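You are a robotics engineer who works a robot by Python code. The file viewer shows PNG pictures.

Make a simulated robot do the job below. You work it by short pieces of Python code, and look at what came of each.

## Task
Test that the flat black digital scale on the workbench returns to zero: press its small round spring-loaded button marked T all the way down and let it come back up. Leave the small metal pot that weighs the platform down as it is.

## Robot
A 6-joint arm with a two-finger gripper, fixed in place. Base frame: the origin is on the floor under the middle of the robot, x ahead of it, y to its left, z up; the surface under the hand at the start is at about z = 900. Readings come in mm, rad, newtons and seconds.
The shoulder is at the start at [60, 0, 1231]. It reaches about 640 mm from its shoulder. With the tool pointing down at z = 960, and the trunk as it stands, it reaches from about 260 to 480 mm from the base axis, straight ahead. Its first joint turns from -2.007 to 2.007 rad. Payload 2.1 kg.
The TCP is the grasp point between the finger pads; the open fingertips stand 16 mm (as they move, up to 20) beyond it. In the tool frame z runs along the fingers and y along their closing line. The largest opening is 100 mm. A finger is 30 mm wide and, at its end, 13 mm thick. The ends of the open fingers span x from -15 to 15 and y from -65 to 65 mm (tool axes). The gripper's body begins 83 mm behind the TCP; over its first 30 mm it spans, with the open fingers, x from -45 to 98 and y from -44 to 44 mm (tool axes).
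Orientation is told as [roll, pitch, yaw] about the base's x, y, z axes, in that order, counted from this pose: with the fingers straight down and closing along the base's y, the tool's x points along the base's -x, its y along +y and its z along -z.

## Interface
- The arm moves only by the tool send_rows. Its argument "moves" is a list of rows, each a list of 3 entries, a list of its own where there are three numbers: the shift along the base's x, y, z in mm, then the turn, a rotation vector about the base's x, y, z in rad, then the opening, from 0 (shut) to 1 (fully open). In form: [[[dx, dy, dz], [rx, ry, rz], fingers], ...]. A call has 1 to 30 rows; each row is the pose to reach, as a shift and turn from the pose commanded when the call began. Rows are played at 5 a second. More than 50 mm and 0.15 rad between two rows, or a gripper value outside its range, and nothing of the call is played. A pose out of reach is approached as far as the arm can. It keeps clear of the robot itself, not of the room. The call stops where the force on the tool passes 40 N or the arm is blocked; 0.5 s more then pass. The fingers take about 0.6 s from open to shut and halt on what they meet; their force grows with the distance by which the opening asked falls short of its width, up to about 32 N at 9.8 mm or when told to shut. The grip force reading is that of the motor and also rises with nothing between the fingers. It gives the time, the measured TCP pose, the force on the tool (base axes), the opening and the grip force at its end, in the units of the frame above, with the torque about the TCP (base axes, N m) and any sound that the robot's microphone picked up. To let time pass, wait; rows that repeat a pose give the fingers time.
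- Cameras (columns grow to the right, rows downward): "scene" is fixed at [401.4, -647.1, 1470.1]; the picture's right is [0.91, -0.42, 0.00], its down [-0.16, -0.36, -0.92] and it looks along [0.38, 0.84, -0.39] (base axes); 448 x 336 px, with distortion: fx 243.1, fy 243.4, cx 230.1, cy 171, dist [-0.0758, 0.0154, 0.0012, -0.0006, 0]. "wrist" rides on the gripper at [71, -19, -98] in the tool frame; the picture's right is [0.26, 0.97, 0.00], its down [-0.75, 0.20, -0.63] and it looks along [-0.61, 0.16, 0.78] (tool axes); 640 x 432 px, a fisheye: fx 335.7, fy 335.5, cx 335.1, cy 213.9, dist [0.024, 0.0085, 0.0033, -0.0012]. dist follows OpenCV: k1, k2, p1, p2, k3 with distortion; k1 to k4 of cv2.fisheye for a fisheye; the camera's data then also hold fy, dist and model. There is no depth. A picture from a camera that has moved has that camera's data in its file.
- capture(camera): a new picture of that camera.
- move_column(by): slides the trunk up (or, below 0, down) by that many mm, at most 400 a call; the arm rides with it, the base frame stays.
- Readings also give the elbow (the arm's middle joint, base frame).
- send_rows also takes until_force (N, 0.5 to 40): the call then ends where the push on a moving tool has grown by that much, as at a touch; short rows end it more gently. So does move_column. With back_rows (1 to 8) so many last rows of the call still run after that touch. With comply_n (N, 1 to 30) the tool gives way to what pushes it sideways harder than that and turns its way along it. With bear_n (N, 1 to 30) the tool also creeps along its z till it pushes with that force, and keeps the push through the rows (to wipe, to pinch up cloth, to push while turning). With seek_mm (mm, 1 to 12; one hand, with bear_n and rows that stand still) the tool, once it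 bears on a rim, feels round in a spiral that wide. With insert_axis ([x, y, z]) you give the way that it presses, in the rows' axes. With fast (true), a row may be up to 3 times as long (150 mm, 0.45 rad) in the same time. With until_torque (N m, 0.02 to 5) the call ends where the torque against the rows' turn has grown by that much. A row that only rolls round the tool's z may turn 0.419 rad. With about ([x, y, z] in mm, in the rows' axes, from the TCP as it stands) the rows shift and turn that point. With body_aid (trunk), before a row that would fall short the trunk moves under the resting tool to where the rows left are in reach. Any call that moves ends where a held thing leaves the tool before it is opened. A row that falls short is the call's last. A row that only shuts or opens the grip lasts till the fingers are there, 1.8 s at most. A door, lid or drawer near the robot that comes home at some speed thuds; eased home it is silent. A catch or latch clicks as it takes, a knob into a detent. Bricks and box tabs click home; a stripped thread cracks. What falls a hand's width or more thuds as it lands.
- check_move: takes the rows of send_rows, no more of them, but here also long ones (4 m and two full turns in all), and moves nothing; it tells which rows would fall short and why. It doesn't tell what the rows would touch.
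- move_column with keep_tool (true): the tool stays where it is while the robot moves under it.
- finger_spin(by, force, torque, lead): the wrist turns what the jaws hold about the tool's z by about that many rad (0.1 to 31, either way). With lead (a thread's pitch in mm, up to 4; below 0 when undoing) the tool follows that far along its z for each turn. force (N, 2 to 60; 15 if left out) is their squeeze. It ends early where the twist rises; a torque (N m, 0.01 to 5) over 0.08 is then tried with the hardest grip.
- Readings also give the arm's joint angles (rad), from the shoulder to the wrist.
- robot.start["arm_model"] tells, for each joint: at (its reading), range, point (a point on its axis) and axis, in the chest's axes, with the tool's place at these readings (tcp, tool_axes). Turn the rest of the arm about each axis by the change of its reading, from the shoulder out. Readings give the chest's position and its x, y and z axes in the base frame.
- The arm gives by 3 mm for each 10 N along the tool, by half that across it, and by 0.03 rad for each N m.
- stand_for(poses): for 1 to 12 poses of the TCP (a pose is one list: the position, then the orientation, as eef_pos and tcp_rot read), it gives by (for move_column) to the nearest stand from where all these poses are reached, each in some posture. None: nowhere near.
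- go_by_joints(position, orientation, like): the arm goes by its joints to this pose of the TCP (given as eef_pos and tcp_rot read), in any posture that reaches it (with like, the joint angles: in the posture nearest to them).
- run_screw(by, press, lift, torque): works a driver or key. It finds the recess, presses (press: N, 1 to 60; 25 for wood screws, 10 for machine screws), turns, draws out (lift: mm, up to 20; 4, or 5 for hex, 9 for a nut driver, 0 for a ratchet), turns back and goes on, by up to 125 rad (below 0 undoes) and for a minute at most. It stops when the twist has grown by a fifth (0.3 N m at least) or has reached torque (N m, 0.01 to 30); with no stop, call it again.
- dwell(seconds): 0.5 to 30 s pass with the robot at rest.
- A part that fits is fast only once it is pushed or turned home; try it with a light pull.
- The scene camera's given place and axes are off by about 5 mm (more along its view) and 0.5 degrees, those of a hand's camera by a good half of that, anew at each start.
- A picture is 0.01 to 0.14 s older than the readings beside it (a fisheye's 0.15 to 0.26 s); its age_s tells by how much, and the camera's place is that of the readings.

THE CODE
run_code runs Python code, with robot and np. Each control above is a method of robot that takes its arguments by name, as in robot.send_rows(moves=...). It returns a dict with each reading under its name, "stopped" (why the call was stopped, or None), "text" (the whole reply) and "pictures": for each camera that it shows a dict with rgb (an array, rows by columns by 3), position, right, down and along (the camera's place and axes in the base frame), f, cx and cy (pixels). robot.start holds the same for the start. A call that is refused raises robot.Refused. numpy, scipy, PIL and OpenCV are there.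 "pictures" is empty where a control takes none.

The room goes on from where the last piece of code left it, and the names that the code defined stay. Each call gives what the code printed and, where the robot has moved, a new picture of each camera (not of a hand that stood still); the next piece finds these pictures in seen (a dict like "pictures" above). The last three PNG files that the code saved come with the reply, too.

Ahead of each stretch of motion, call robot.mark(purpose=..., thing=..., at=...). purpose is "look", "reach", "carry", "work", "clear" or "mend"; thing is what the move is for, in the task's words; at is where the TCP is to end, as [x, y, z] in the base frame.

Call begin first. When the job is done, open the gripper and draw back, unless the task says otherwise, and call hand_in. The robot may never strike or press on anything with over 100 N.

Request:
begin()

```text
The code runs in /workdir/runs/start0.
time_s: 0.0
eef_pos: [180.9, 239.0, 1124.3]
tcp_rot: [0.0, 0.001, 0.001]
ft_force: [0.6, 0.4, -0.2]
moment: [-0.02, 0.02, -0.01]
finger_gap: 99.8
gripper_force: 0.1
joint angles: [-1.1, 0.258, 0.0, 1.918, 0.0, 0.967, 1.1]
elbow: [97.3, 74.0, 1433.9]
trunk travel left (down, up): [-866.0, 124.0]
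chest position: [0.7, -0.2, 1230.5]
chest axes: [[1.0, 0.0002, 0.0], [-0.0002, 1.0, -0.0003], [0.0, 0.0003, 1.0]]
at 0 s; pictures: scene, wrist
```

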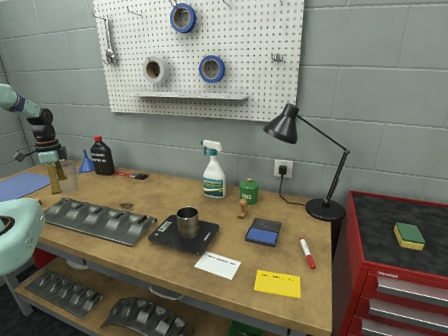

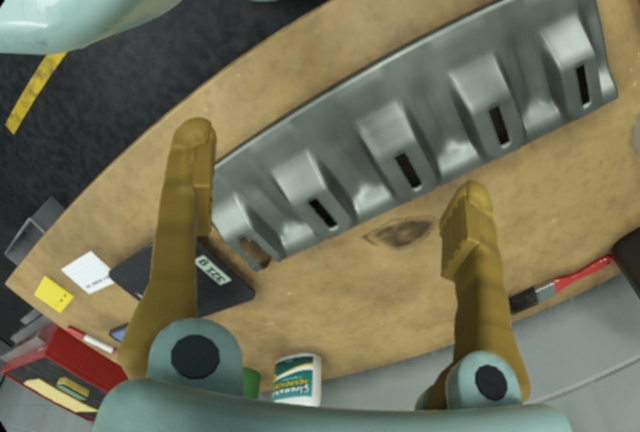

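```python
from PIL import Image
import cv2
s=robot.start
print({k:v for k,v in s.items() if k not in('pictures',)})
for c,p in s['pictures'].items():
    print(c,{k:v for k,v in p.items() if k!='rgb'})
im=s['pictures']['scene']['rgb']
Image.fromarray(im[190:280,135:255]).resize((1200,900),Image.BICUBIC).save('a.png')
Image.fromarray(im).resize((1344,1008),Image.BICUBIC).save('b.png')
im=s['pictures']['wrist']['rgb']
Image.fromarray(im[210:350,80:290]).resize((1260,840),Image.BICUBIC).save('c.png')
```

```text
{'stopped': None, 'text': 'time_s: 0.0\neef_pos: [180.9, 239.0, 1124.3]\ntcp_rot: [0.0, 0.001, 0.001]\nft_force: [0.6, 0.4, -0.2]\nmoment: [-0.02, 0.02, -0.01]\nfinger_gap: 99.8\ngripper_force: 0.1\njoint angles: [-1.1, 0.258, 0.0, 1.918, 0.0, 0.967, 1.1]\nelbow: [97.3, 74.0, 1433.9]\ntrunk travel left (down, up): [-866.0, 124.0]\nchest position: [0.7, -0.2, 1230.5]\nchest axes: [[1.0, 0.0002, 0.0], [-0.0002, 1.0, -0.0003], [0.0, 0.0003, 1.0]]', 'time_s': 0.0, 'eef_pos': [180.9, 239.0, 1124.3], 'tcp_rot': [0.0, 0.001, 0.001], 'ft_force': [0.6, 0.4, -0.2], 'moment': [-0.02, 0.02, -0.01], 'finger_gap': 99.8, 'gripper_force': 0.1, 'joint angles': [-1.1, 0.258, 0.0, 1.918, 0.0, 0.967, 1.1], 'elbow': [97.3, 74.0, 1433.9], 'trunk travel left (down, up)': [-866.0, 124.0], 'chest position': [0.7, -0.2, 1230.5], 'chest axes': [[1.0, 0.0002, 0.0], [-0.0002, 1.0, -0.0003], [0.0, 0.0003, 1.0]], 'arm_model': {'at': [-1.09921, 0.25744, 0.0, 1.91742, 0.00017, 0.96656, 1.09886], 'range': [[-1.95477, 1.95477], [-0.31416, 2.70526], [0.0, 0.0], [0.03491, 2.56563], [-2.86234, 2.86234], [-2.00713, 2.00713], [-3.00197, 3.00197]], 'point': [[60.0, -0.3, -100.0], [60.0, -0.3, 0.0], [67.6, 14.5, 63.4], [98.5, 75.0, 203.6], [130.3, 137.5, 191.7], [181.6, 238.0, 113.8], [181.6, 238.0, 43.8]],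 'axis': [[0.0, 0.0003, -1.0], [-0.8908, 0.4543, 0.0001], [0.0, 0.0, 0.0], [-0.8908, 0.4543, 0.0001], [0.3739, 0.7333, -0.5679], [-0.8908, 0.4544, 0.0002], [-0.0001, 0.0004, -1.0]], 'slides': [False, False, False, False, False, False, False], 'tcp': [181.6, 238.1, -106.2], 'tool_axes': [[-1.0, -0.0003, 0.0001], [-0.0003, 1.0, 0.0004], [-0.0001, 0.0004, -1.0]]}}
scene {'position': array([ 401.4, -647.1, 1470.1]), 'right': array([ 0.9096, -0.4154,  0.    ]), 'down': array([-0.1636, -0.3582, -0.9192]), 'along': array([ 0.3819,  0.8361, -0.3937]), 'f': 243.1, 'cx': 230.1, 'cy': 171.0, 'fy': 243.4, 'dist': array([-0.0758,  0.0154,  0.0012, -0.0006,  0.    ]), 'model': 'radial', 'age_s': 0.096}
wrist {'position': array([ 109.7,  218.8, 1222.9]), 'right': array([-2.595e-01,  9.658e-01, -5.000e-04]), 'down': array([0.7499, 0.2019, 0.63  ]), 'along': array([ 0.6086,  0.163 , -0.7766]), 'f': 335.7, 'cx': 335.1, 'cy': 213.9, 'fy': 335.5, 'dist': array([ 0.024 ,  0.0085,  0.0033, -0.0012]), 'model': 'fisheye', 'age_s': 0.182}
at 0 s; pictures: a.png, b.png, c.png
```

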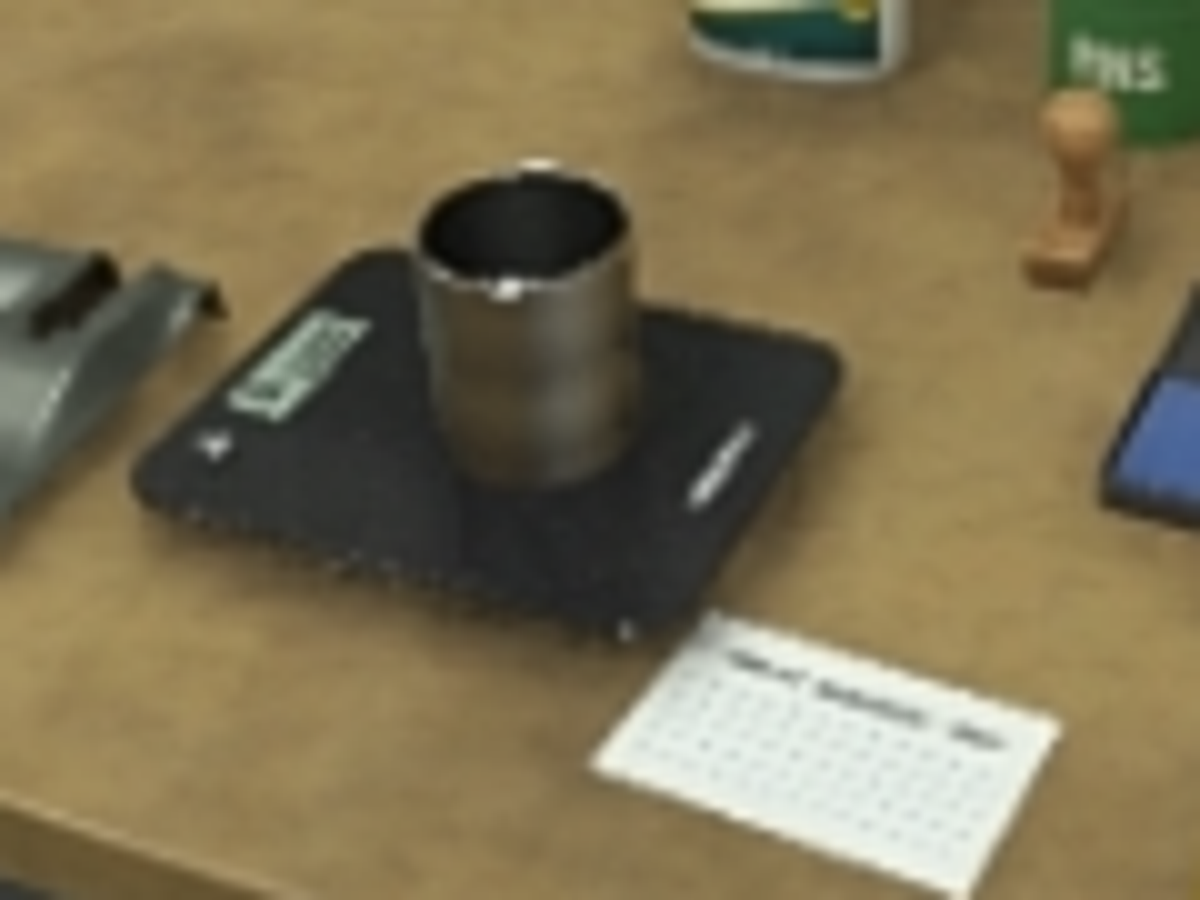

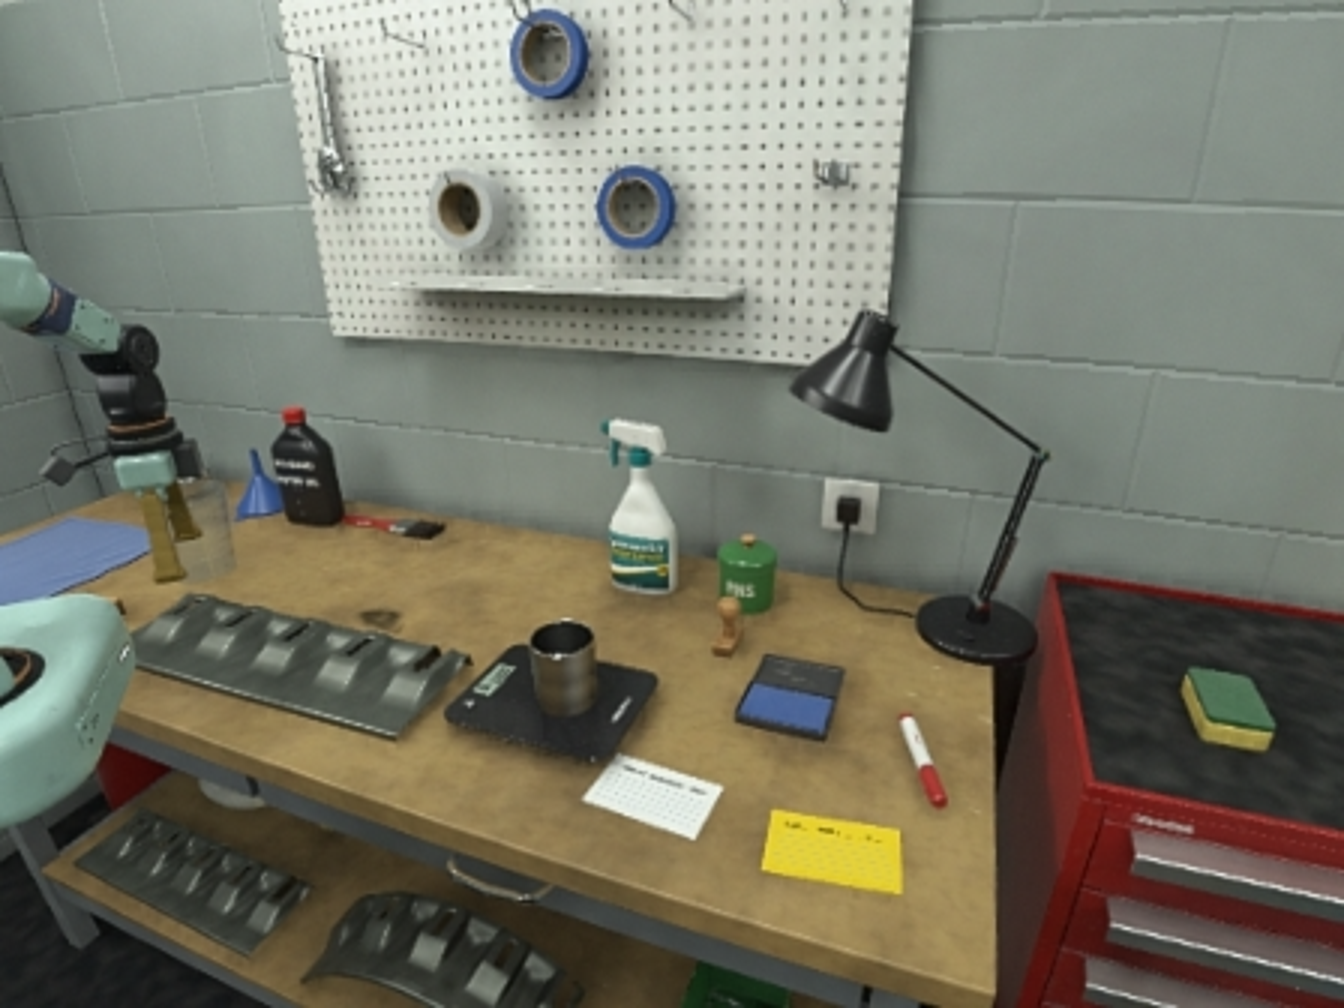

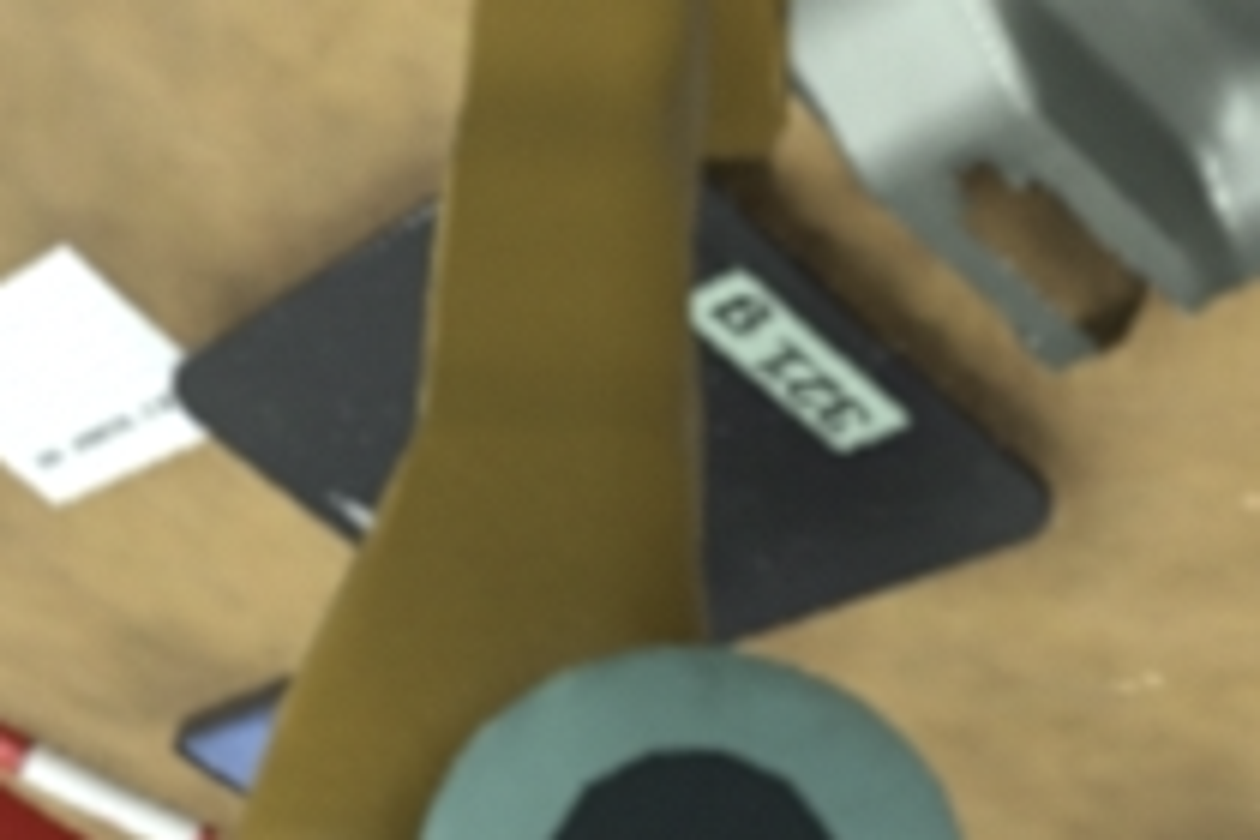

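```python
def ray(p,u,v):
    K=np.array([[p['f'],0,p['cx']],[0,p['fy'],p['cy']],[0,0,1.]])
    pt=np.array([[[u,v]]],float)
    if p['model']=='fisheye': n=cv2.fisheye.undistortPoints(pt,K,np.array(p['dist'],float))[0,0]
    else: n=cv2.undistortPoints(pt,K,np.array(p['dist'],float))[0,0]
    d=n[0]*np.array(p['right'])+n[1]*np.array(p['down'])+np.array(p['along'])
    return np.array(p['position'],float),d/np.linalg.norm(d)
def onz(p,u,v,z):
    o,d=ray(p,u,v); return o+d*(z-o[2])/d[2]
def proj(p,X):
    X=np.atleast_2d(np.array(X,float))-p['position']
    R=np.array([p['right'],p['down'],p['along']]); Y=(X@R.T).reshape(-1,1,3)
    K=np.array([[p['f'],0,p['cx']],[0,p['fy'],p['cy']],[0,0,1.]])
    if p['model']=='fisheye': r=cv2.fisheye.projectPoints(Y,np.zeros(3),np.zeros(3),K,np.array(p['dist'],float))[0]
    else: r=cv2.projectPoints(Y,np.zeros(3),np.zeros(3),K,np.array(p['dist'],float))[0]
    return r.reshape(-1,2)
def tri(rs):
    A=np.zeros((3,3));b=np.zeros(3)
    for o,d in rs:
        M=np.eye(3)-np.outer(d,d);A+=M;b+=M@o
    X=np.linalg.solve(A,b)
    return X,[round(float(np.linalg.norm(np.cross(X-o,d))),1) for o,d in rs]
S=s['pictures']['scene'];W=s['pictures']['wrist']
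sc=lambda x,y:(135+x/10-.5,190+y/10-.5)
wc=lambda x,y:(80+x/6-.5,210+y/6-.5)
print('display',tri([ray(S,*sc(298,365)),ray(W,*wc(797,360))]))
print('corner far',tri([ray(S,*sc(365,255)),ray(W,*wc(1045,510))]))
print('corner near right',tri([ray(S,*sc(650,635)),ray(W,*wc(180,385))]))
print('card',tri([ray(S,*sc(590,765)),ray(W,*wc(65,243))]))
for z in (900,915,925):
    print(z,'button',onz(S,*sc(212,443),z).round(),'disp',onz(S,*sc(298,365),z).round(),'potbase front',onz(S,*sc(535,488),z).round(), [onz(S,*sc(*q),z).round()[:2] for q in [(125,490),(365,245),(855,350),(655,645)]])
for z in (980,1000,1010,1020): print(z,onz(S,*sc(523,225),z).round(),onz(S,*sc(412,245),z).round(),onz(S,*sc(635,220),z).round(),onz(S,*sc(510,288),z).round())
```

```text
display (array([488.68471582, 140.62649105, 922.39472913]), [0.4, 0.4])
corner far (array([527.81191842, 204.50086477, 922.43045907]), [0.4, 0.4])
corner near right (array([567.46150559, -45.64520821, 917.93915432]), [1.3, 1.3])
card (array([535.03092045, -81.68014102, 906.04976089]), [0.4, 0.4])
900 button [453. 137. 900.] disp [493. 173. 900.] potbase front [557.  63. 900.] [array([420., 122.]), array([535., 248.]), array([696.,  93.]), array([572., -33.])]
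915 button [452. 117. 915.] disp [490. 152. 915.] potbase front [553.  44. 915.] [array([419., 102.]), array([531., 224.]), array([688.,  74.]), array([567., -49.])]
925 button [451. 103. 925.] disp [489. 137. 925.] potbase front [551.  32. 925.] [array([419.,  88.]), array([529., 208.]), array([683.,  61.]), array([564., -60.])]
980 [572. 111. 980.] [532. 115. 980.] [611.  98. 980.] [557.  74. 980.]
1000 [ 565.   80. 1000.] [ 527.   84. 1000.] [ 603.   67. 1000.] [ 551.   44. 1000.]
1010 [ 562.   65. 1010.] [ 524.   68. 1010.] [ 598.   52. 1010.] [ 548.   29. 1010.]
1020 [ 558.   50. 1020.] [ 521.   53. 1020.] [ 594.   37. 1020.] [ 545.   15. 1020.]
at 0 s; pictures: none, as the robot has not moved
```

```python
p0=np.array(s['eef_pos'])
for tgt in ([451,107,1000],[451,107,935]):
    d=(np.array(tgt)-p0).tolist()
    print(robot.check_move(moves=[[d,[0,0,0],0]])['text'])
print(robot.stand_for(poses=[[451,107,1000,0,0,0],[451,107,930,0,0,0]])['text'])
im=W['rgb']
Image.fromarray(im[100:300,130:530]).resize((1600,800),Image.BICUBIC).save('c.png')
```

```text
every row is in reach
every row is in reach
by: None
at 0 s; pictures: scene, wrist, c.png
```

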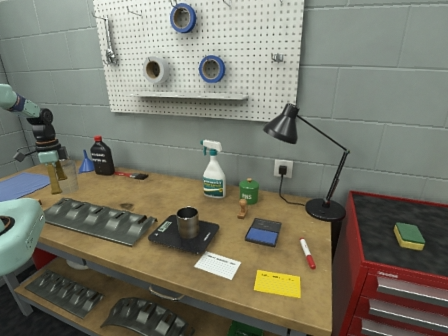

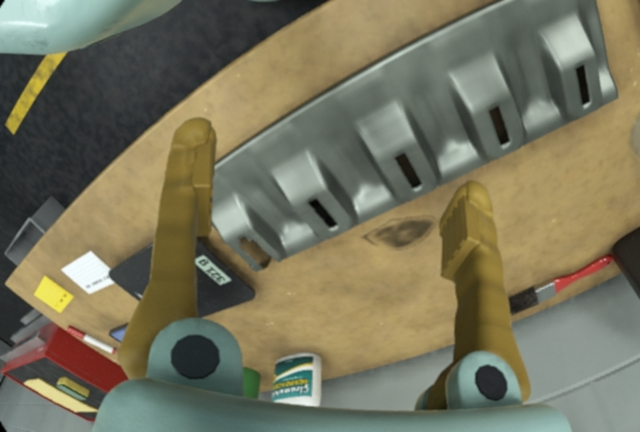

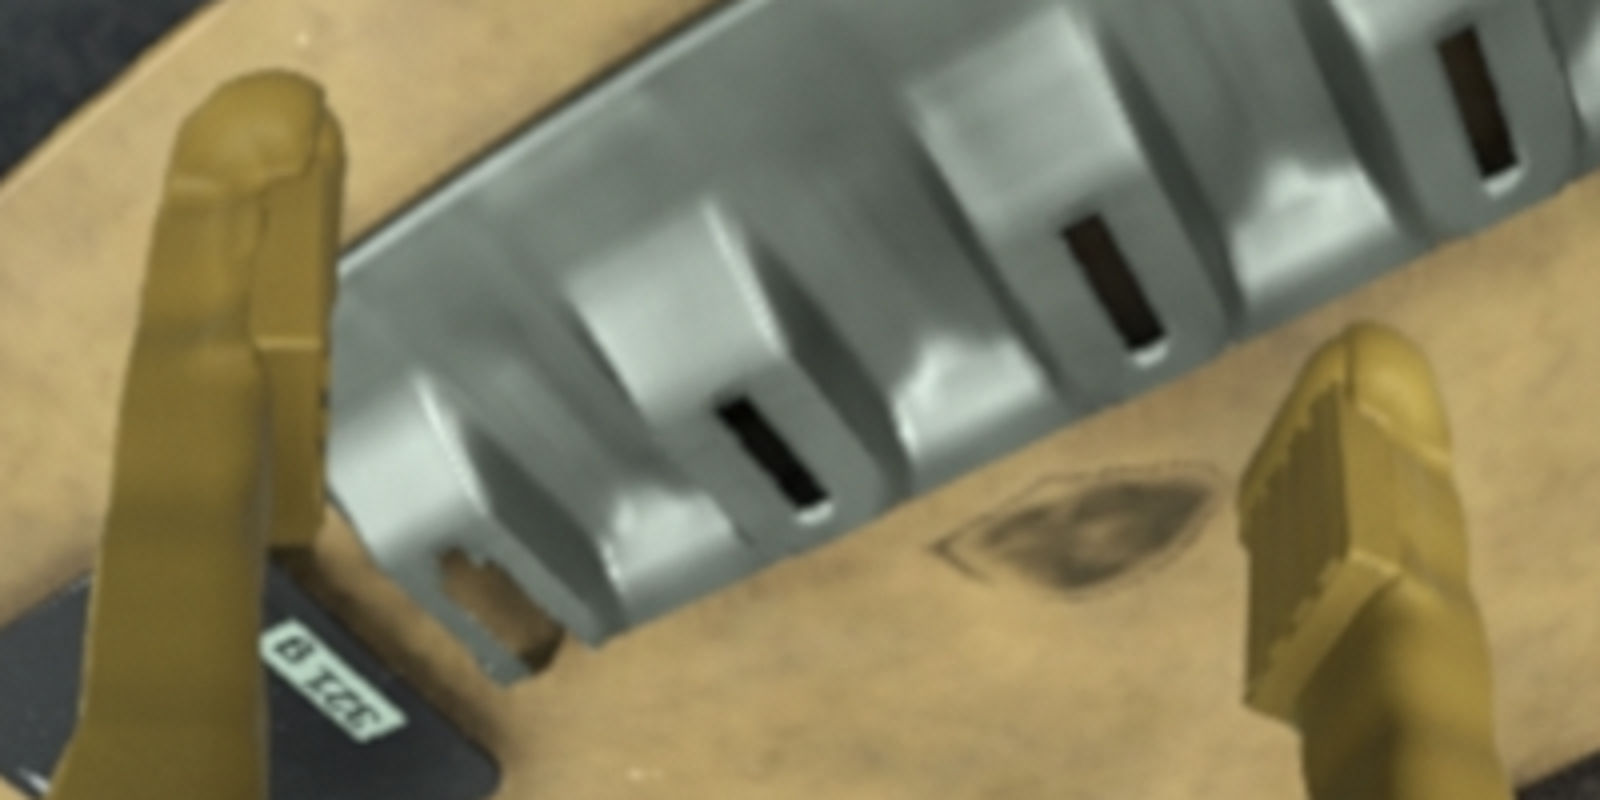

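```python
for tgt in ([451,107,925],[458,110,925],[465,112,925],[475,112,925]):
    d=(np.array(tgt)-p0).tolist()
    print(tgt,robot.check_move(moves=[[d,[0,0,0],0]])['text'])
for P in ([451,107,1000,0,0,0],[451,107,935,0,0,0],[430,107,935,0,0,0],[451,107,935,0,-0.1,0],[451,107,935,0,-0.15,0]):
    print(P,robot.stand_for(poses=[P])['text'])
```

```text
[451, 107, 925] every row is in reach
[458, 110, 925] every row is in reach
[465, 112, 925] would fall short: row 1 (row 1: the arm is stretched; short by 6.0 mm and 0.0 rad; the last pose is in reach with the trunk moved by -50.0 mm; with body_aid the robot looks for a place from which the rows are in reach)
[475, 112, 925] would fall short: row 1 (row 1: the arm is stretched; short by 19.0 mm and 0.0 rad; no clear posture reaches the last pose from here; it does with the tool turned by [0.192, -0.192, 0.0] rad about the base axes; with body_aid the robot looks for a place from which the rows are in reach)
[451, 107, 1000, 0, 0, 0] by: None
[451, 107, 935, 0, 0, 0] by: None
[430, 107, 935, 0, 0, 0] by: -100.0
[451, 107, 935, 0, -0.1, 0] by: -100.0
[451, 107, 935, 0, -0.15, 0] by: -100.0
at 0 s; pictures: scene, wrist
```

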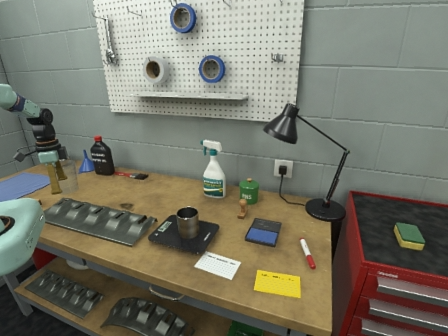

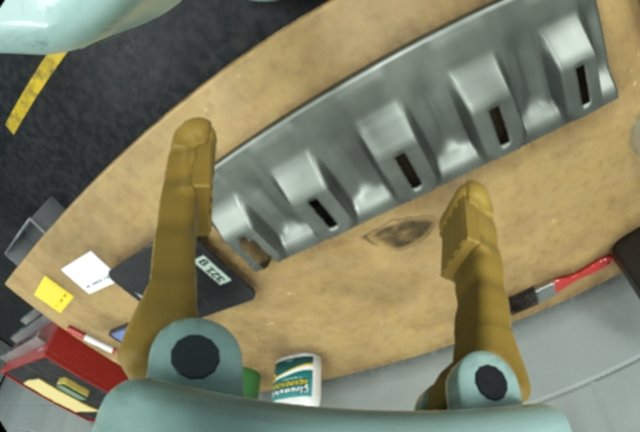

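```python
hov=np.array([450,106,985.])
c1=np.array([400,131,1085.])
rows=[];N=13
for i in range(1,N+1):
    t=i/N; u=t*t*(3-2*t)
    P=(1-u)**2*p0+2*u*(1-u)*c1+u*u*hov
    rows.append([(P-p0).round(2).tolist(),[0,0,0],float(max(0,1-i/7))])
print(np.linalg.norm(np.diff(np.array([[0,0,0]]+[r[0] for r in rows]),axis=0),axis=1).round())
print(robot.check_move(moves=rows)['text'])
robot.mark(purpose="reach",thing="the scale's button marked T",at=hov.tolist())
r=robot.send_rows(moves=rows);print(r['text'])
W1=robot.capture(camera='wrist')['pictures']['wrist']
Image.fromarray(W1['rgb'][60:260,200:470]).resize((1350,1000),Image.BICUBIC).save('c.png')
```

```text
[ 8. 23. 33. 39. 42. 41. 38. 34. 28. 23. 17. 11.  4.]
every row is in reach
time_s: 3.0
eef_pos: [449.8, 105.5, 984.6]
tcp_rot: [-0.004, -0.001, 0.0]
ft_force: [-0.3, -0.5, -0.3]
moment: [-0.02, -0.01, 0.02]
finger_gap: 0.0
gripper_force: 27.9
joint angles: [-0.265, 1.21, 0.0, 0.887, -0.003, 1.045, 0.269]
elbow: [266.0, 56.3, 1281.6]
joints allow a turn about the tool's z of: [2.618, -3.142]
trunk travel left (down, up): [-866.0, 124.0]
chest position: [0.8, -0.2, 1230.5]
chest axes: [[1.0, 0.0, -0.0001], [0.0, 1.0, -0.0002], [0.0001, 0.0002, 1.0]]
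at 3 s; pictures: scene, wrist, c.png
```

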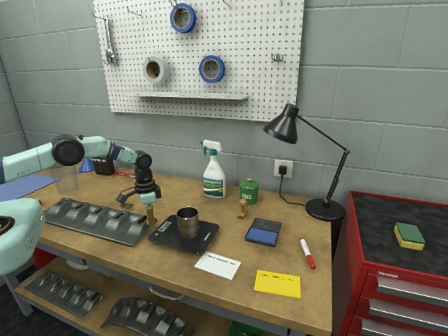

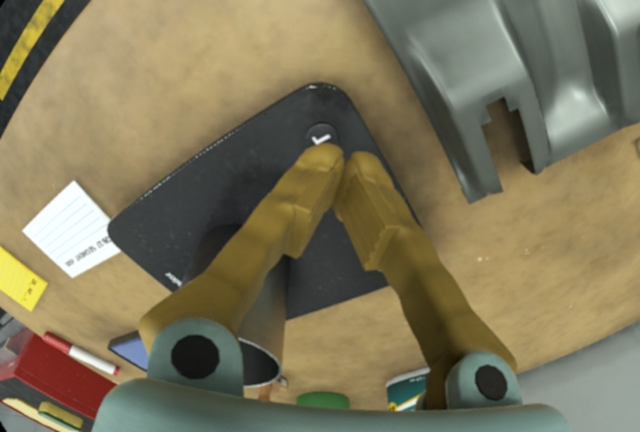

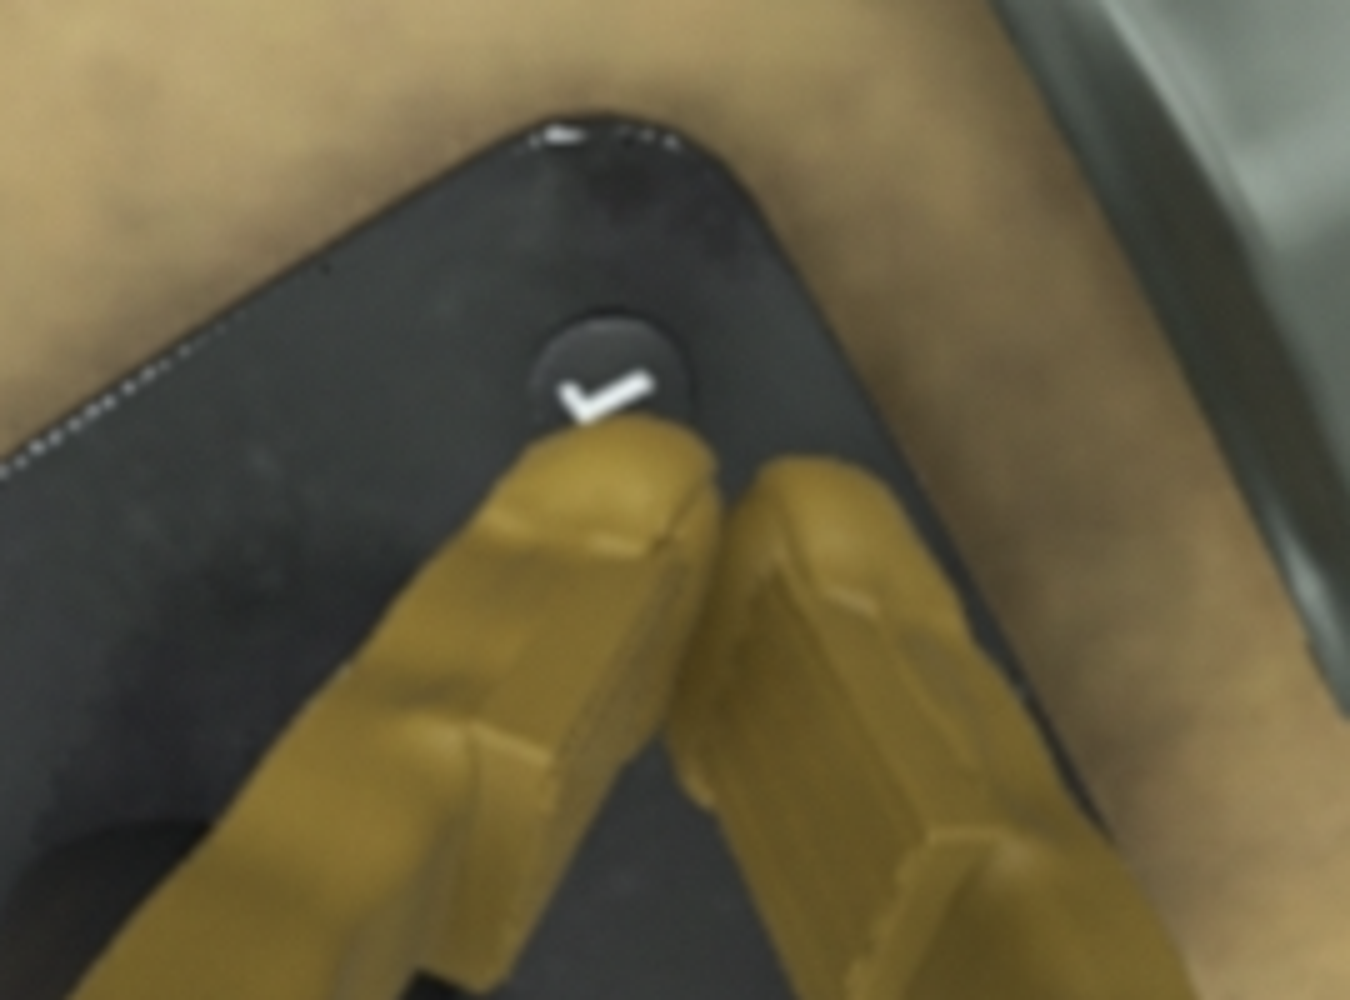

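```python
w1=lambda x,y:(200+x/5-.5,60+y/5-.5)
print({k:v for k,v in W1.items() if k!='rgb'})
print('button',tri([ray(S,*sc(212,443)),ray(W1,*w1(606,402))]))
for z in (918,921,924,927): print(z,onz(W1,*w1(611,396),z).round(1),[onz(W1,*w1(*q),z).round(1)[:2] for q in [(528,390),(692,390),(610,316)]])
print('card',tri([ray(W,*wc(65,243)),ray(W1,75.5,180)]),tri([ray(S,*sc(590,765)),ray(W1,75.5,180)]))
print('corner',tri([ray(W,*wc(180,385)),ray(W1,108,228)]))
S1=robot.capture(camera='scene')['pictures']['scene']
tcp=np.array(r['eef_pos'])
im=np.array(Image.fromarray(W1['rgb'][110:230,280:420]).resize((1260,1080),Image.BICUBIC))
for dx in (-15,-7,0,7):
  for dy in (-13,-6,0,6,13):
    q=proj(W1,tcp+[dx,dy,-19])[0]
    cv2.circle(im,(int((q[0]-280+.5)*9),int((q[1]-110+.5)*9)),5,(255,0,0) if dx==0 else (0,0,255),-1)
Image.fromarray(im).save('c.png')
im=np.array(Image.fromarray(S1['rgb'][190:260,120:200]).resize((1200,1050),Image.BICUBIC))
for X in (tcp,tcp+[0,0,-19],[451,107,922]):
    q=proj(S1,X)[0];cv2.circle(im,(int((q[0]-120+.5)*15),int((q[1]-190+.5)*15)),4,(255,0,0),-1)
Image.fromarray(im).save('a.png')
```

```text
{'position': array([ 379.3,   87.3, 1083.2]), 'right': array([-0.2562,  0.9667, -0.0035]), 'down': array([0.7505, 0.2011, 0.6295]), 'along': array([ 0.6093,  0.1586, -0.777 ]), 'f': 335.7, 'cx': 335.1, 'cy': 213.9, 'fy': 335.5, 'dist': array([ 0.024 ,  0.0085,  0.0033, -0.0012]), 'model': 'fisheye', 'age_s': 0.159}
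button (array([452.75272591,  98.61594274, 929.39896744]), [2.2, 2.2])
918 [459.9 100.5 918. ] [array([461.4,  91.6]), array([456.9, 108.8]), array([450.6,  98.1])]
921 [458.4 100.3 921. ] [array([459.9,  91.5]), array([455.5, 108.4]), array([449.3,  98. ])]
924 [456.9 100.  924. ] [array([458.4,  91.4]), array([454.1, 108. ]), array([448. ,  97.8])]
927 [455.5  99.8 927. ] [array([456.9,  91.3]), array([452.7, 107.7]), array([446.7,  97.6])]
card (array([547.03690908, -88.33685098, 896.35249796]), [1.9, 1.9]) (array([536.9514205 , -78.49082186, 903.88893685]), [1.8, 1.8])
corner (array([563.61112185, -42.1642624 , 921.80145694]), [0.3, 0.3])
at 3 s; pictures: c.png, a.png
```

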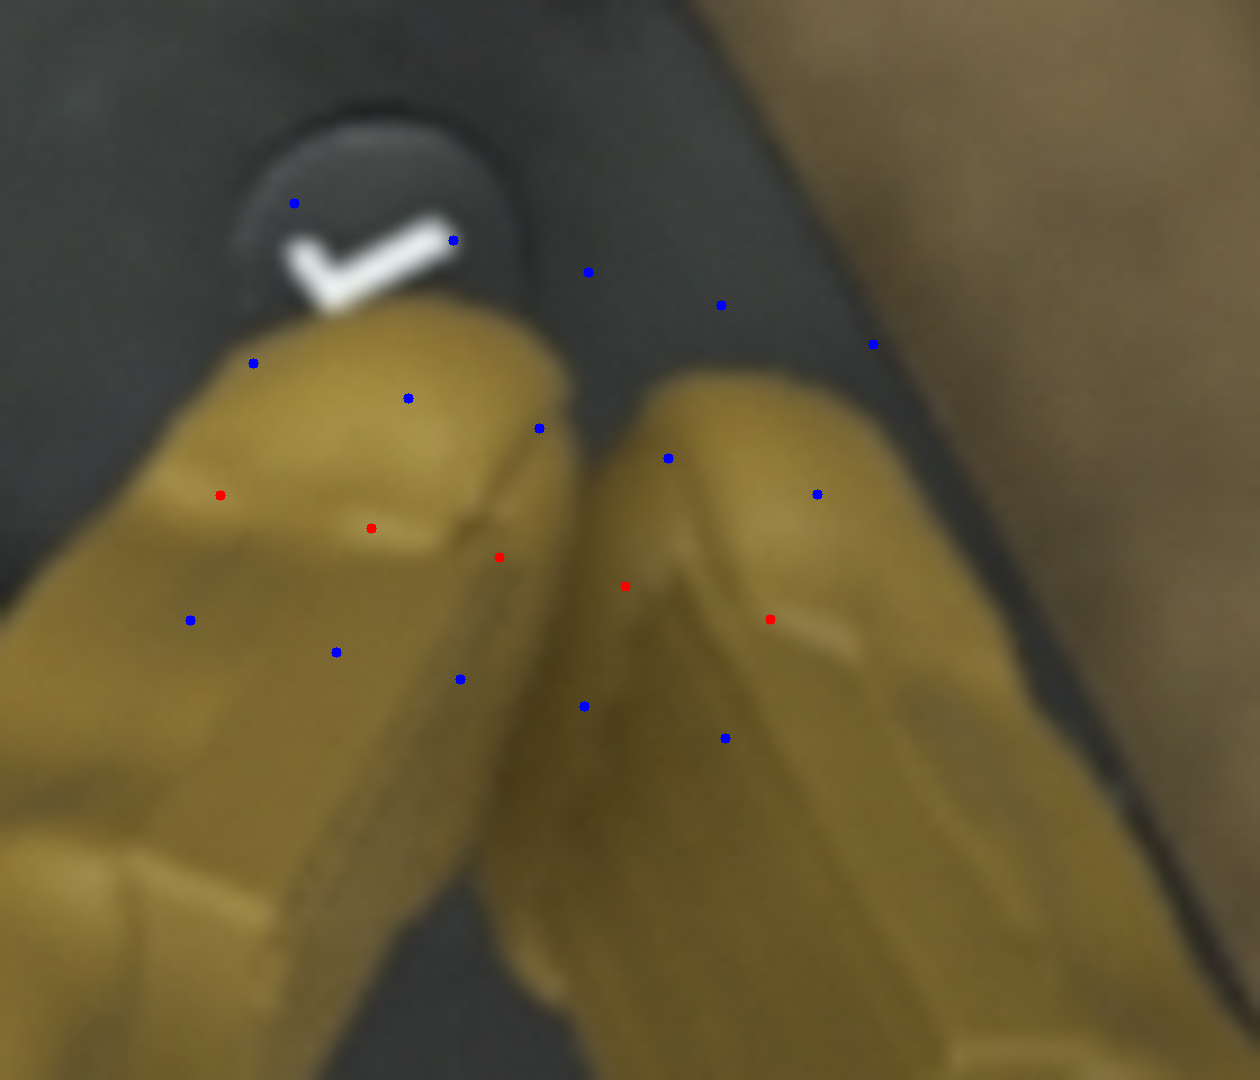

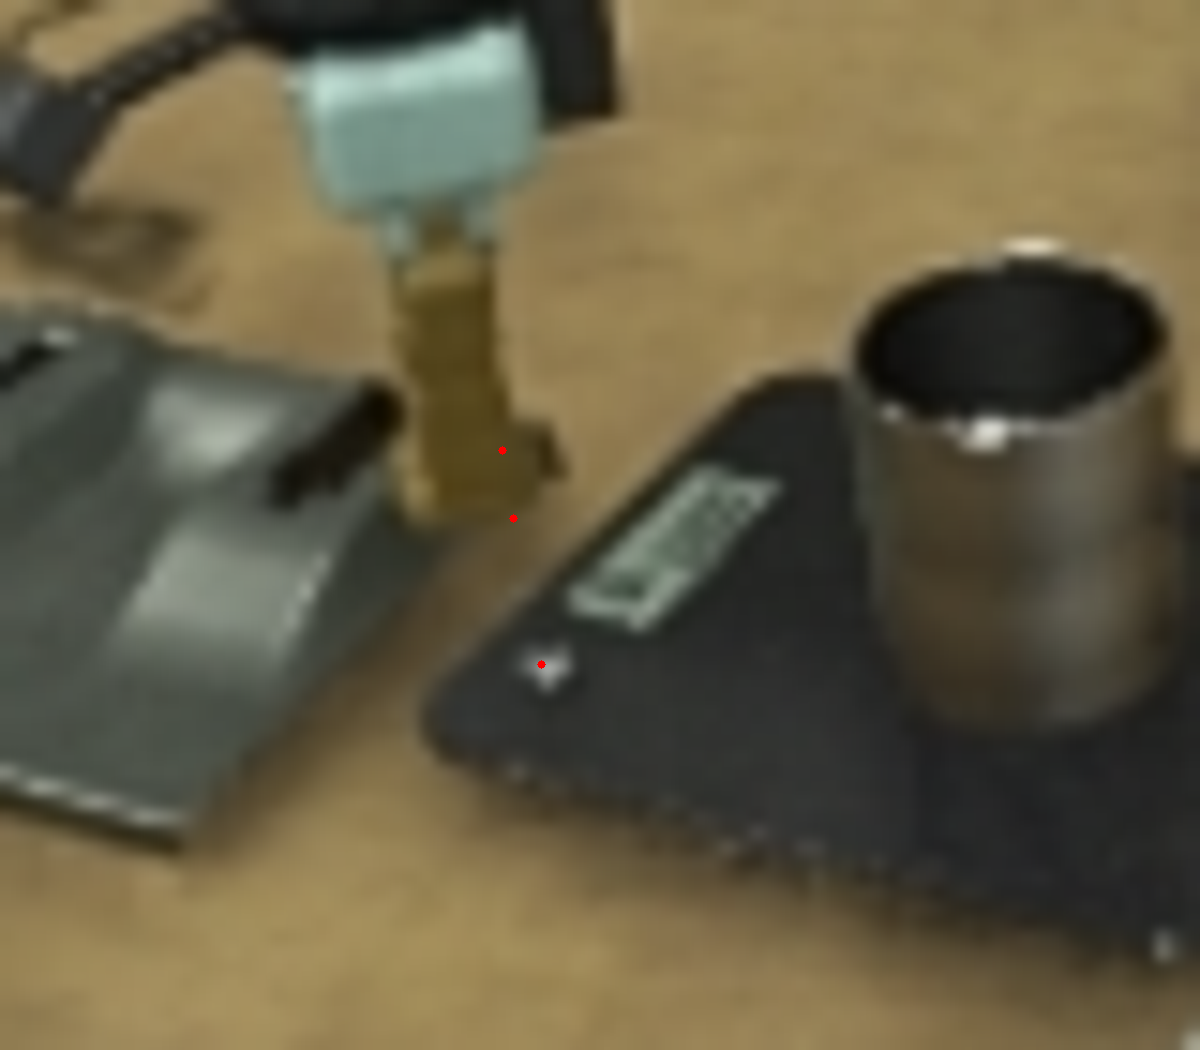

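```python
cmd=hov.copy()
t2=np.array([457.5,98,957.])
d=t2-cmd
rows=[[[d[0]*a,d[1]*a,d[2]*b],[0,0,0],0] for a,b in ((.3,.2),(.75,.55),(.95,.85),(1,1))]
print(robot.check_move(moves=rows+[[[d[0],d[1],d[2]-25],[0,0,0],0]])['text'])
robot.mark(purpose="reach",thing="the scale's button marked T",at=t2.tolist())
r=robot.send_rows(moves=rows);print(r['text']);cmd=t2.copy()
W2=robot.capture(camera='wrist')['pictures']['wrist']
Image.fromarray(W2['rgb'][60:260,200:470]).resize((1350,1000),Image.BICUBIC).save('c.png')
S2=robot.capture(camera='scene')['pictures']['scene']
Image.fromarray(S2['rgb'][190:260,120:200]).resize((1200,1050),Image.BICUBIC).save('a.png')
```

```text
every row is in reach
time_s: 4.1
eef_pos: [459.0, 98.5, 956.6]
tcp_rot: [-0.004, -0.001, -0.002]
ft_force: [0.5, -0.3, -0.1]
moment: [0.01, -0.02, 0.0]
finger_gap: 0.0
gripper_force: 28.2
joint angles: [-0.243, 1.346, 0.0, 0.744, -0.005, 1.054, 0.246]
elbow: [275.4, 54.8, 1251.0]
joints allow a turn about the tool's z of: [2.618, -3.142]
trunk travel left (down, up): [-866.0, 124.0]
chest position: [0.8, -0.2, 1230.5]
chest axes: [[1.0, 0.0, -0.0001], [0.0, 1.0, -0.0002], [0.0001, 0.0002, 1.0]]
at 4 s; pictures: scene, wrist, c.png, a.png
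```

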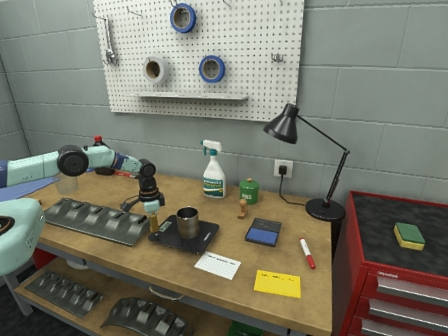

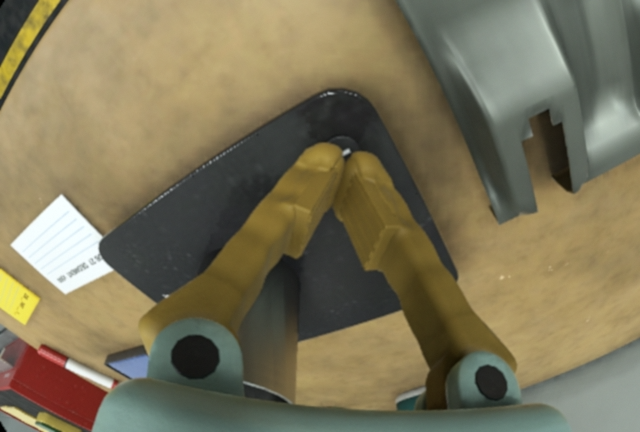

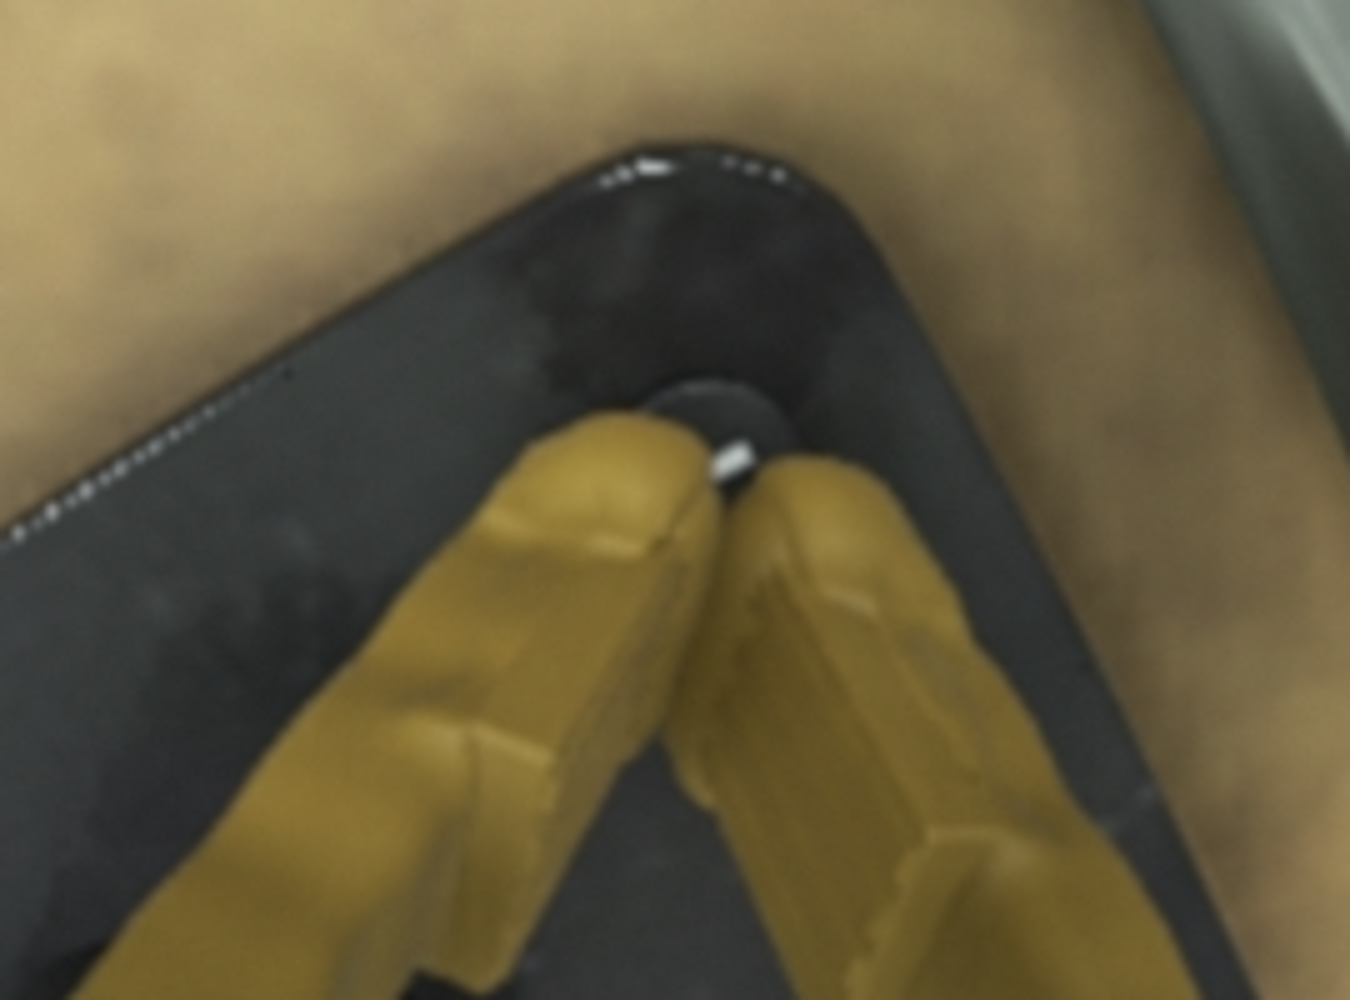

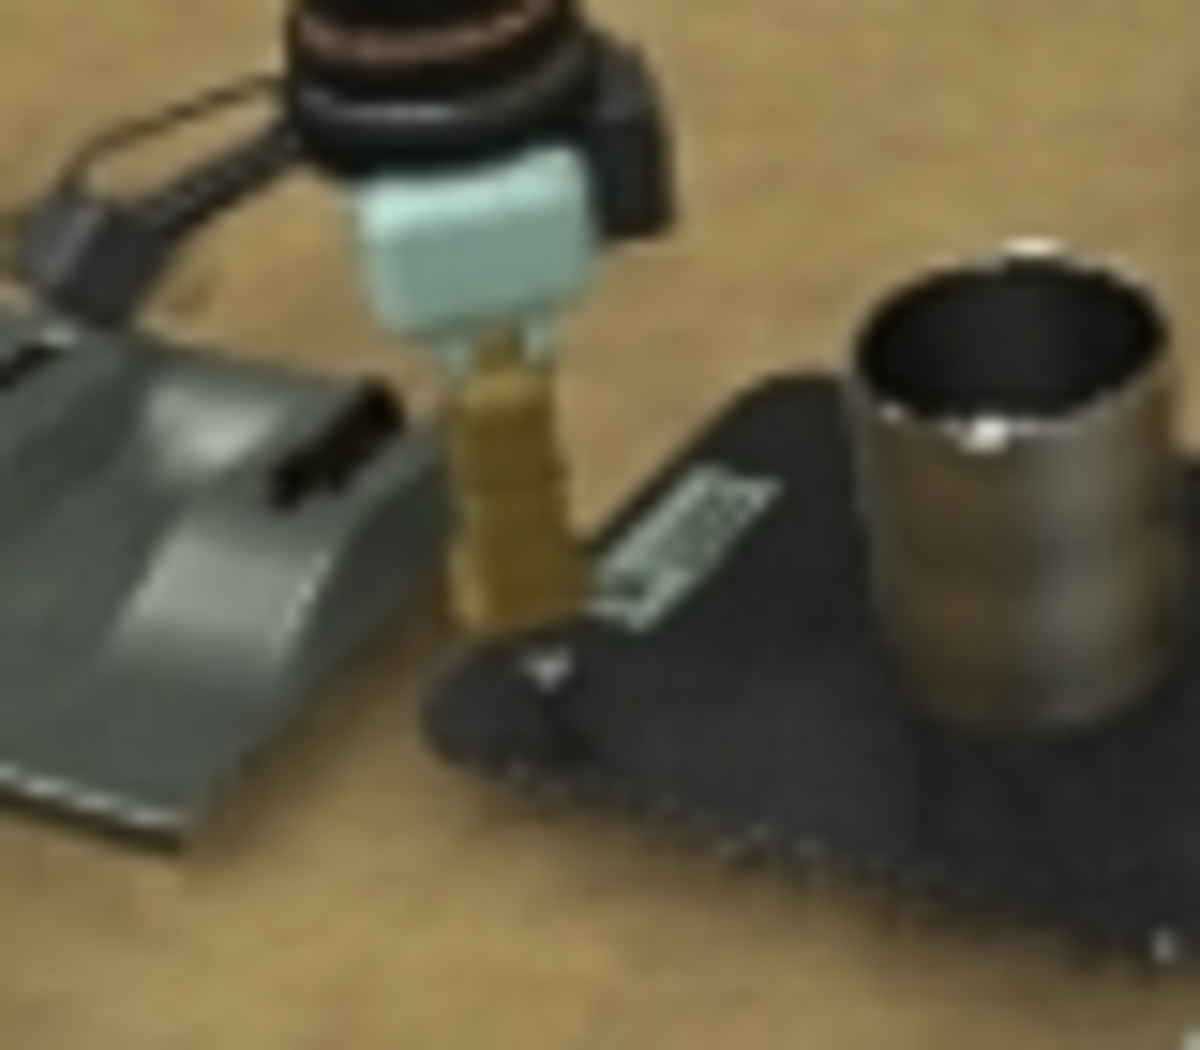

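```python
print('T foot',tri([ray(W1,*w1(650,378)),ray(W2,*w1(750,452))]))
print('speck',tri([ray(W1,*w1(325,267)),ray(W2,*w1(289,372))]))
print('spot',tri([ray(W1,*w1(263,461)),ray(W2,*w1(298,530))]))
print('corner',tri([ray(W1,108,228),ray(W2,99.5,246)]))
print('card',tri([ray(W1,75.5,180),ray(W2,61.5,194)]))
for z in (918,921,924): print(z,onz(W1,*w1(650,378),z).round(1),onz(W2,*w1(750,452),z).round(1),onz(W1,*w1(611,396),z).round(1))
tcp=np.array(r['eef_pos'])
for q in [(722,520),(662,738),(738,465)]:
    print([ (onz(W2,*w1(*q),tcp[2]-h)-tcp).round(1) for h in (10,15,19)])
```

```text
T foot (array([464.81666356, 106.01288573, 899.93614523]), [0.3, 0.3])
speck (array([416.61004713,  73.81844314, 997.5828194 ]), [3.2, 3.2])
spot (array([505.97340955,  57.4460534 , 869.04604746]), [0.3, 0.3])
corner (array([595.57302964, -65.07812485, 893.50312153]), [0.6, 0.6])
card (array([543.84569096, -85.07752546, 897.83411789]), [1.1, 1.1])
918 [456.7 104.1 918. ] [455.4 102.9 918. ] [459.9 100.5 918. ]
921 [455.3 103.8 921. ] [453.9 102.3 921. ] [458.4 100.3 921. ]
924 [453.9 103.5 924. ] [452.4 101.8 924. ] [456.9 100.  924. ]
[array([-11.9,  -1.2, -10. ]), array([ -9.1,  -0.3, -15. ]), array([ -6.9,   0.4, -19. ])]
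[array([  9.3,  -0.3, -10. ]), array([ 13. ,   0.6, -15. ]), array([ 16.1,   1.3, -19. ])]
[array([-16.8,  -1.3, -10. ]), array([-14.2,  -0.4, -15. ]), array([-12.1,   0.3, -19. ])]
at 4 s; pictures: none, as the robot has not moved
```

```python
for w,c,m in ((W,p0,p0),(W1,hov,[449.8,105.5,984.6]),(W2,t2,tcp)):
    print((w['position']-c).round(1),(w['position']-m).round(1),w['right'],w['along'])
Wm=dict(W2)
for k in ('right','down','along'): Wm[k]=np.mean([w[k] for w in (W,W1,W2)],0)
Wm['position']=np.mean([W['position']-p0,W1['position']-hov,W2['position']-t2],0)
for q in [(722,520),(662,738),(738,465),(640,412),(810,456)]:
    print(q,[ (onz(Wm,*w1(*q),-h)).round(1) for h in (10,15,19)])
for z in (915,918,921,924):
    f1=onz(Wm,*w1(650,378),z-hov[2]);b1=onz(Wm,*w1(611,396),z-hov[2]);f2=onz(Wm,*w1(750,452),z-t2[2])
    print(z,(f1+hov).round(1),(f2+t2).round(1),'button rel. to TCP now',(f2+b1-f1).round(1))
```

```text
[-71.2 -20.2  98.6] [-71.2 -20.2  98.6] [-2.595e-01  9.658e-01 -5.000e-04] [ 0.6086  0.163  -0.7766]
[-70.7 -18.7  98.2] [-70.5 -18.2  98.6] [-0.2562  0.9667 -0.0035] [ 0.6093  0.1586 -0.777 ]
[-71.5 -19.7  98.4] [-73.  -20.2  98.8] [-0.2555  0.9668 -0.0044] [ 0.6097  0.1576 -0.7768]
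(722, 520) [array([-10.4,  -0.3, -10. ]), array([ -7.6,   0.6, -15. ]), array([ -5.3,   1.3, -19. ])]
(662, 738) [array([ 10.8,   0.6, -10. ]), array([ 14.5,   1.5, -15. ]), array([ 17.6,   2.2, -19. ])]
(738, 465) [array([-15.2,  -0.4, -10. ]), array([-12.6,   0.4, -15. ]), array([-10.5,   1.2, -19. ])]
(640, 412) [array([-17.5,  -8.4, -10. ]), array([-15.1,  -7.9, -15. ]), array([-13.1,  -7.5, -19. ])]
(810, 456) [array([-17.3,   4.4, -10. ]), array([-14.8,   5.5, -15. ]), array([-12.8,   6.4, -19. ])]
915 [457.7 103.8 915. ] [457.2 103.9 915. ] button rel. to TCP now [  2.9   2.3 -42. ]
918 [456.3 103.5 918. ] [455.7 103.4 918. ] button rel. to TCP now [  1.4   1.8 -39. ]
921 [454.9 103.1 921. ] [454.2 102.8 921. ] button rel. to TCP now [ -0.2   1.3 -36. ]
924 [453.5 102.8 924. ] [452.6 102.3 924. ] button rel. to TCP now [ -1.8   0.8 -33. ]
at 4 s; pictures: none, as the robot has not moved
```

```python
zs=[3,7,10,12]+list(np.arange(13,30,1.0))
rows=[[[0,0.5*min(1,z/10),-float(z)],[0,0,0],0] for z in zs]
print(robot.check_move(moves=rows)['text'])
robot.mark(purpose="work",thing="the scale's button marked T",at=[457.5,98.5,936])
r=robot.send_rows(moves=rows,until_force=9);print(r['stopped']);print(r['text'])
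W3=r['pictures'].get('wrist') or robot.capture(camera='wrist')['pictures']['wrist']
Image.fromarray(W3['rgb'][60:330,200:520]).resize((1280,1080),Image.BICUBIC).save('c.png')
S3=r['pictures'].get('scene') or robot.capture(camera='scene')['pictures']['scene']
Image.fromarray(S3['rgb'][190:260,120:200]).resize((1200,1050),Image.BICUBIC).save('a.png')
```

```text
every row is in reach
stopped in row 21: the force on the tool changed by as much as was asked; the commanded pose now lies on the row's line, as far along as the tool got
time_s: 8.8
eef_pos: [459.6, 98.7, 935.8]
tcp_rot: [-0.005, -0.003, -0.003]
ft_force: [1.6, 0.3, 3.3]
moment: [-0.02, -0.07, 0.01]
finger_gap: 0.0
gripper_force: 27.1
joint angles: [-0.243, 1.442, 0.0, 0.651, -0.005, 1.045, 0.246]
elbow: [273.4, 52.8, 1228.8]
joints allow a turn about the tool's z of: [2.618, -3.142]
trunk travel left (down, up): [-866.0, 124.0]
chest position: [0.8, -0.5, 1230.4]
chest axes: [[1.0, -0.0001, -0.0001], [0.0001, 1.0, 0.0], [0.0001, 0.0, 1.0]]
heard: click
stopped in row 21: the force on the tool changed by as much as was asked; the commanded pose now lies on the row's line, as far along as the tool got
at 9 s; pictures: scene, wrist, c.png, a.png
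```

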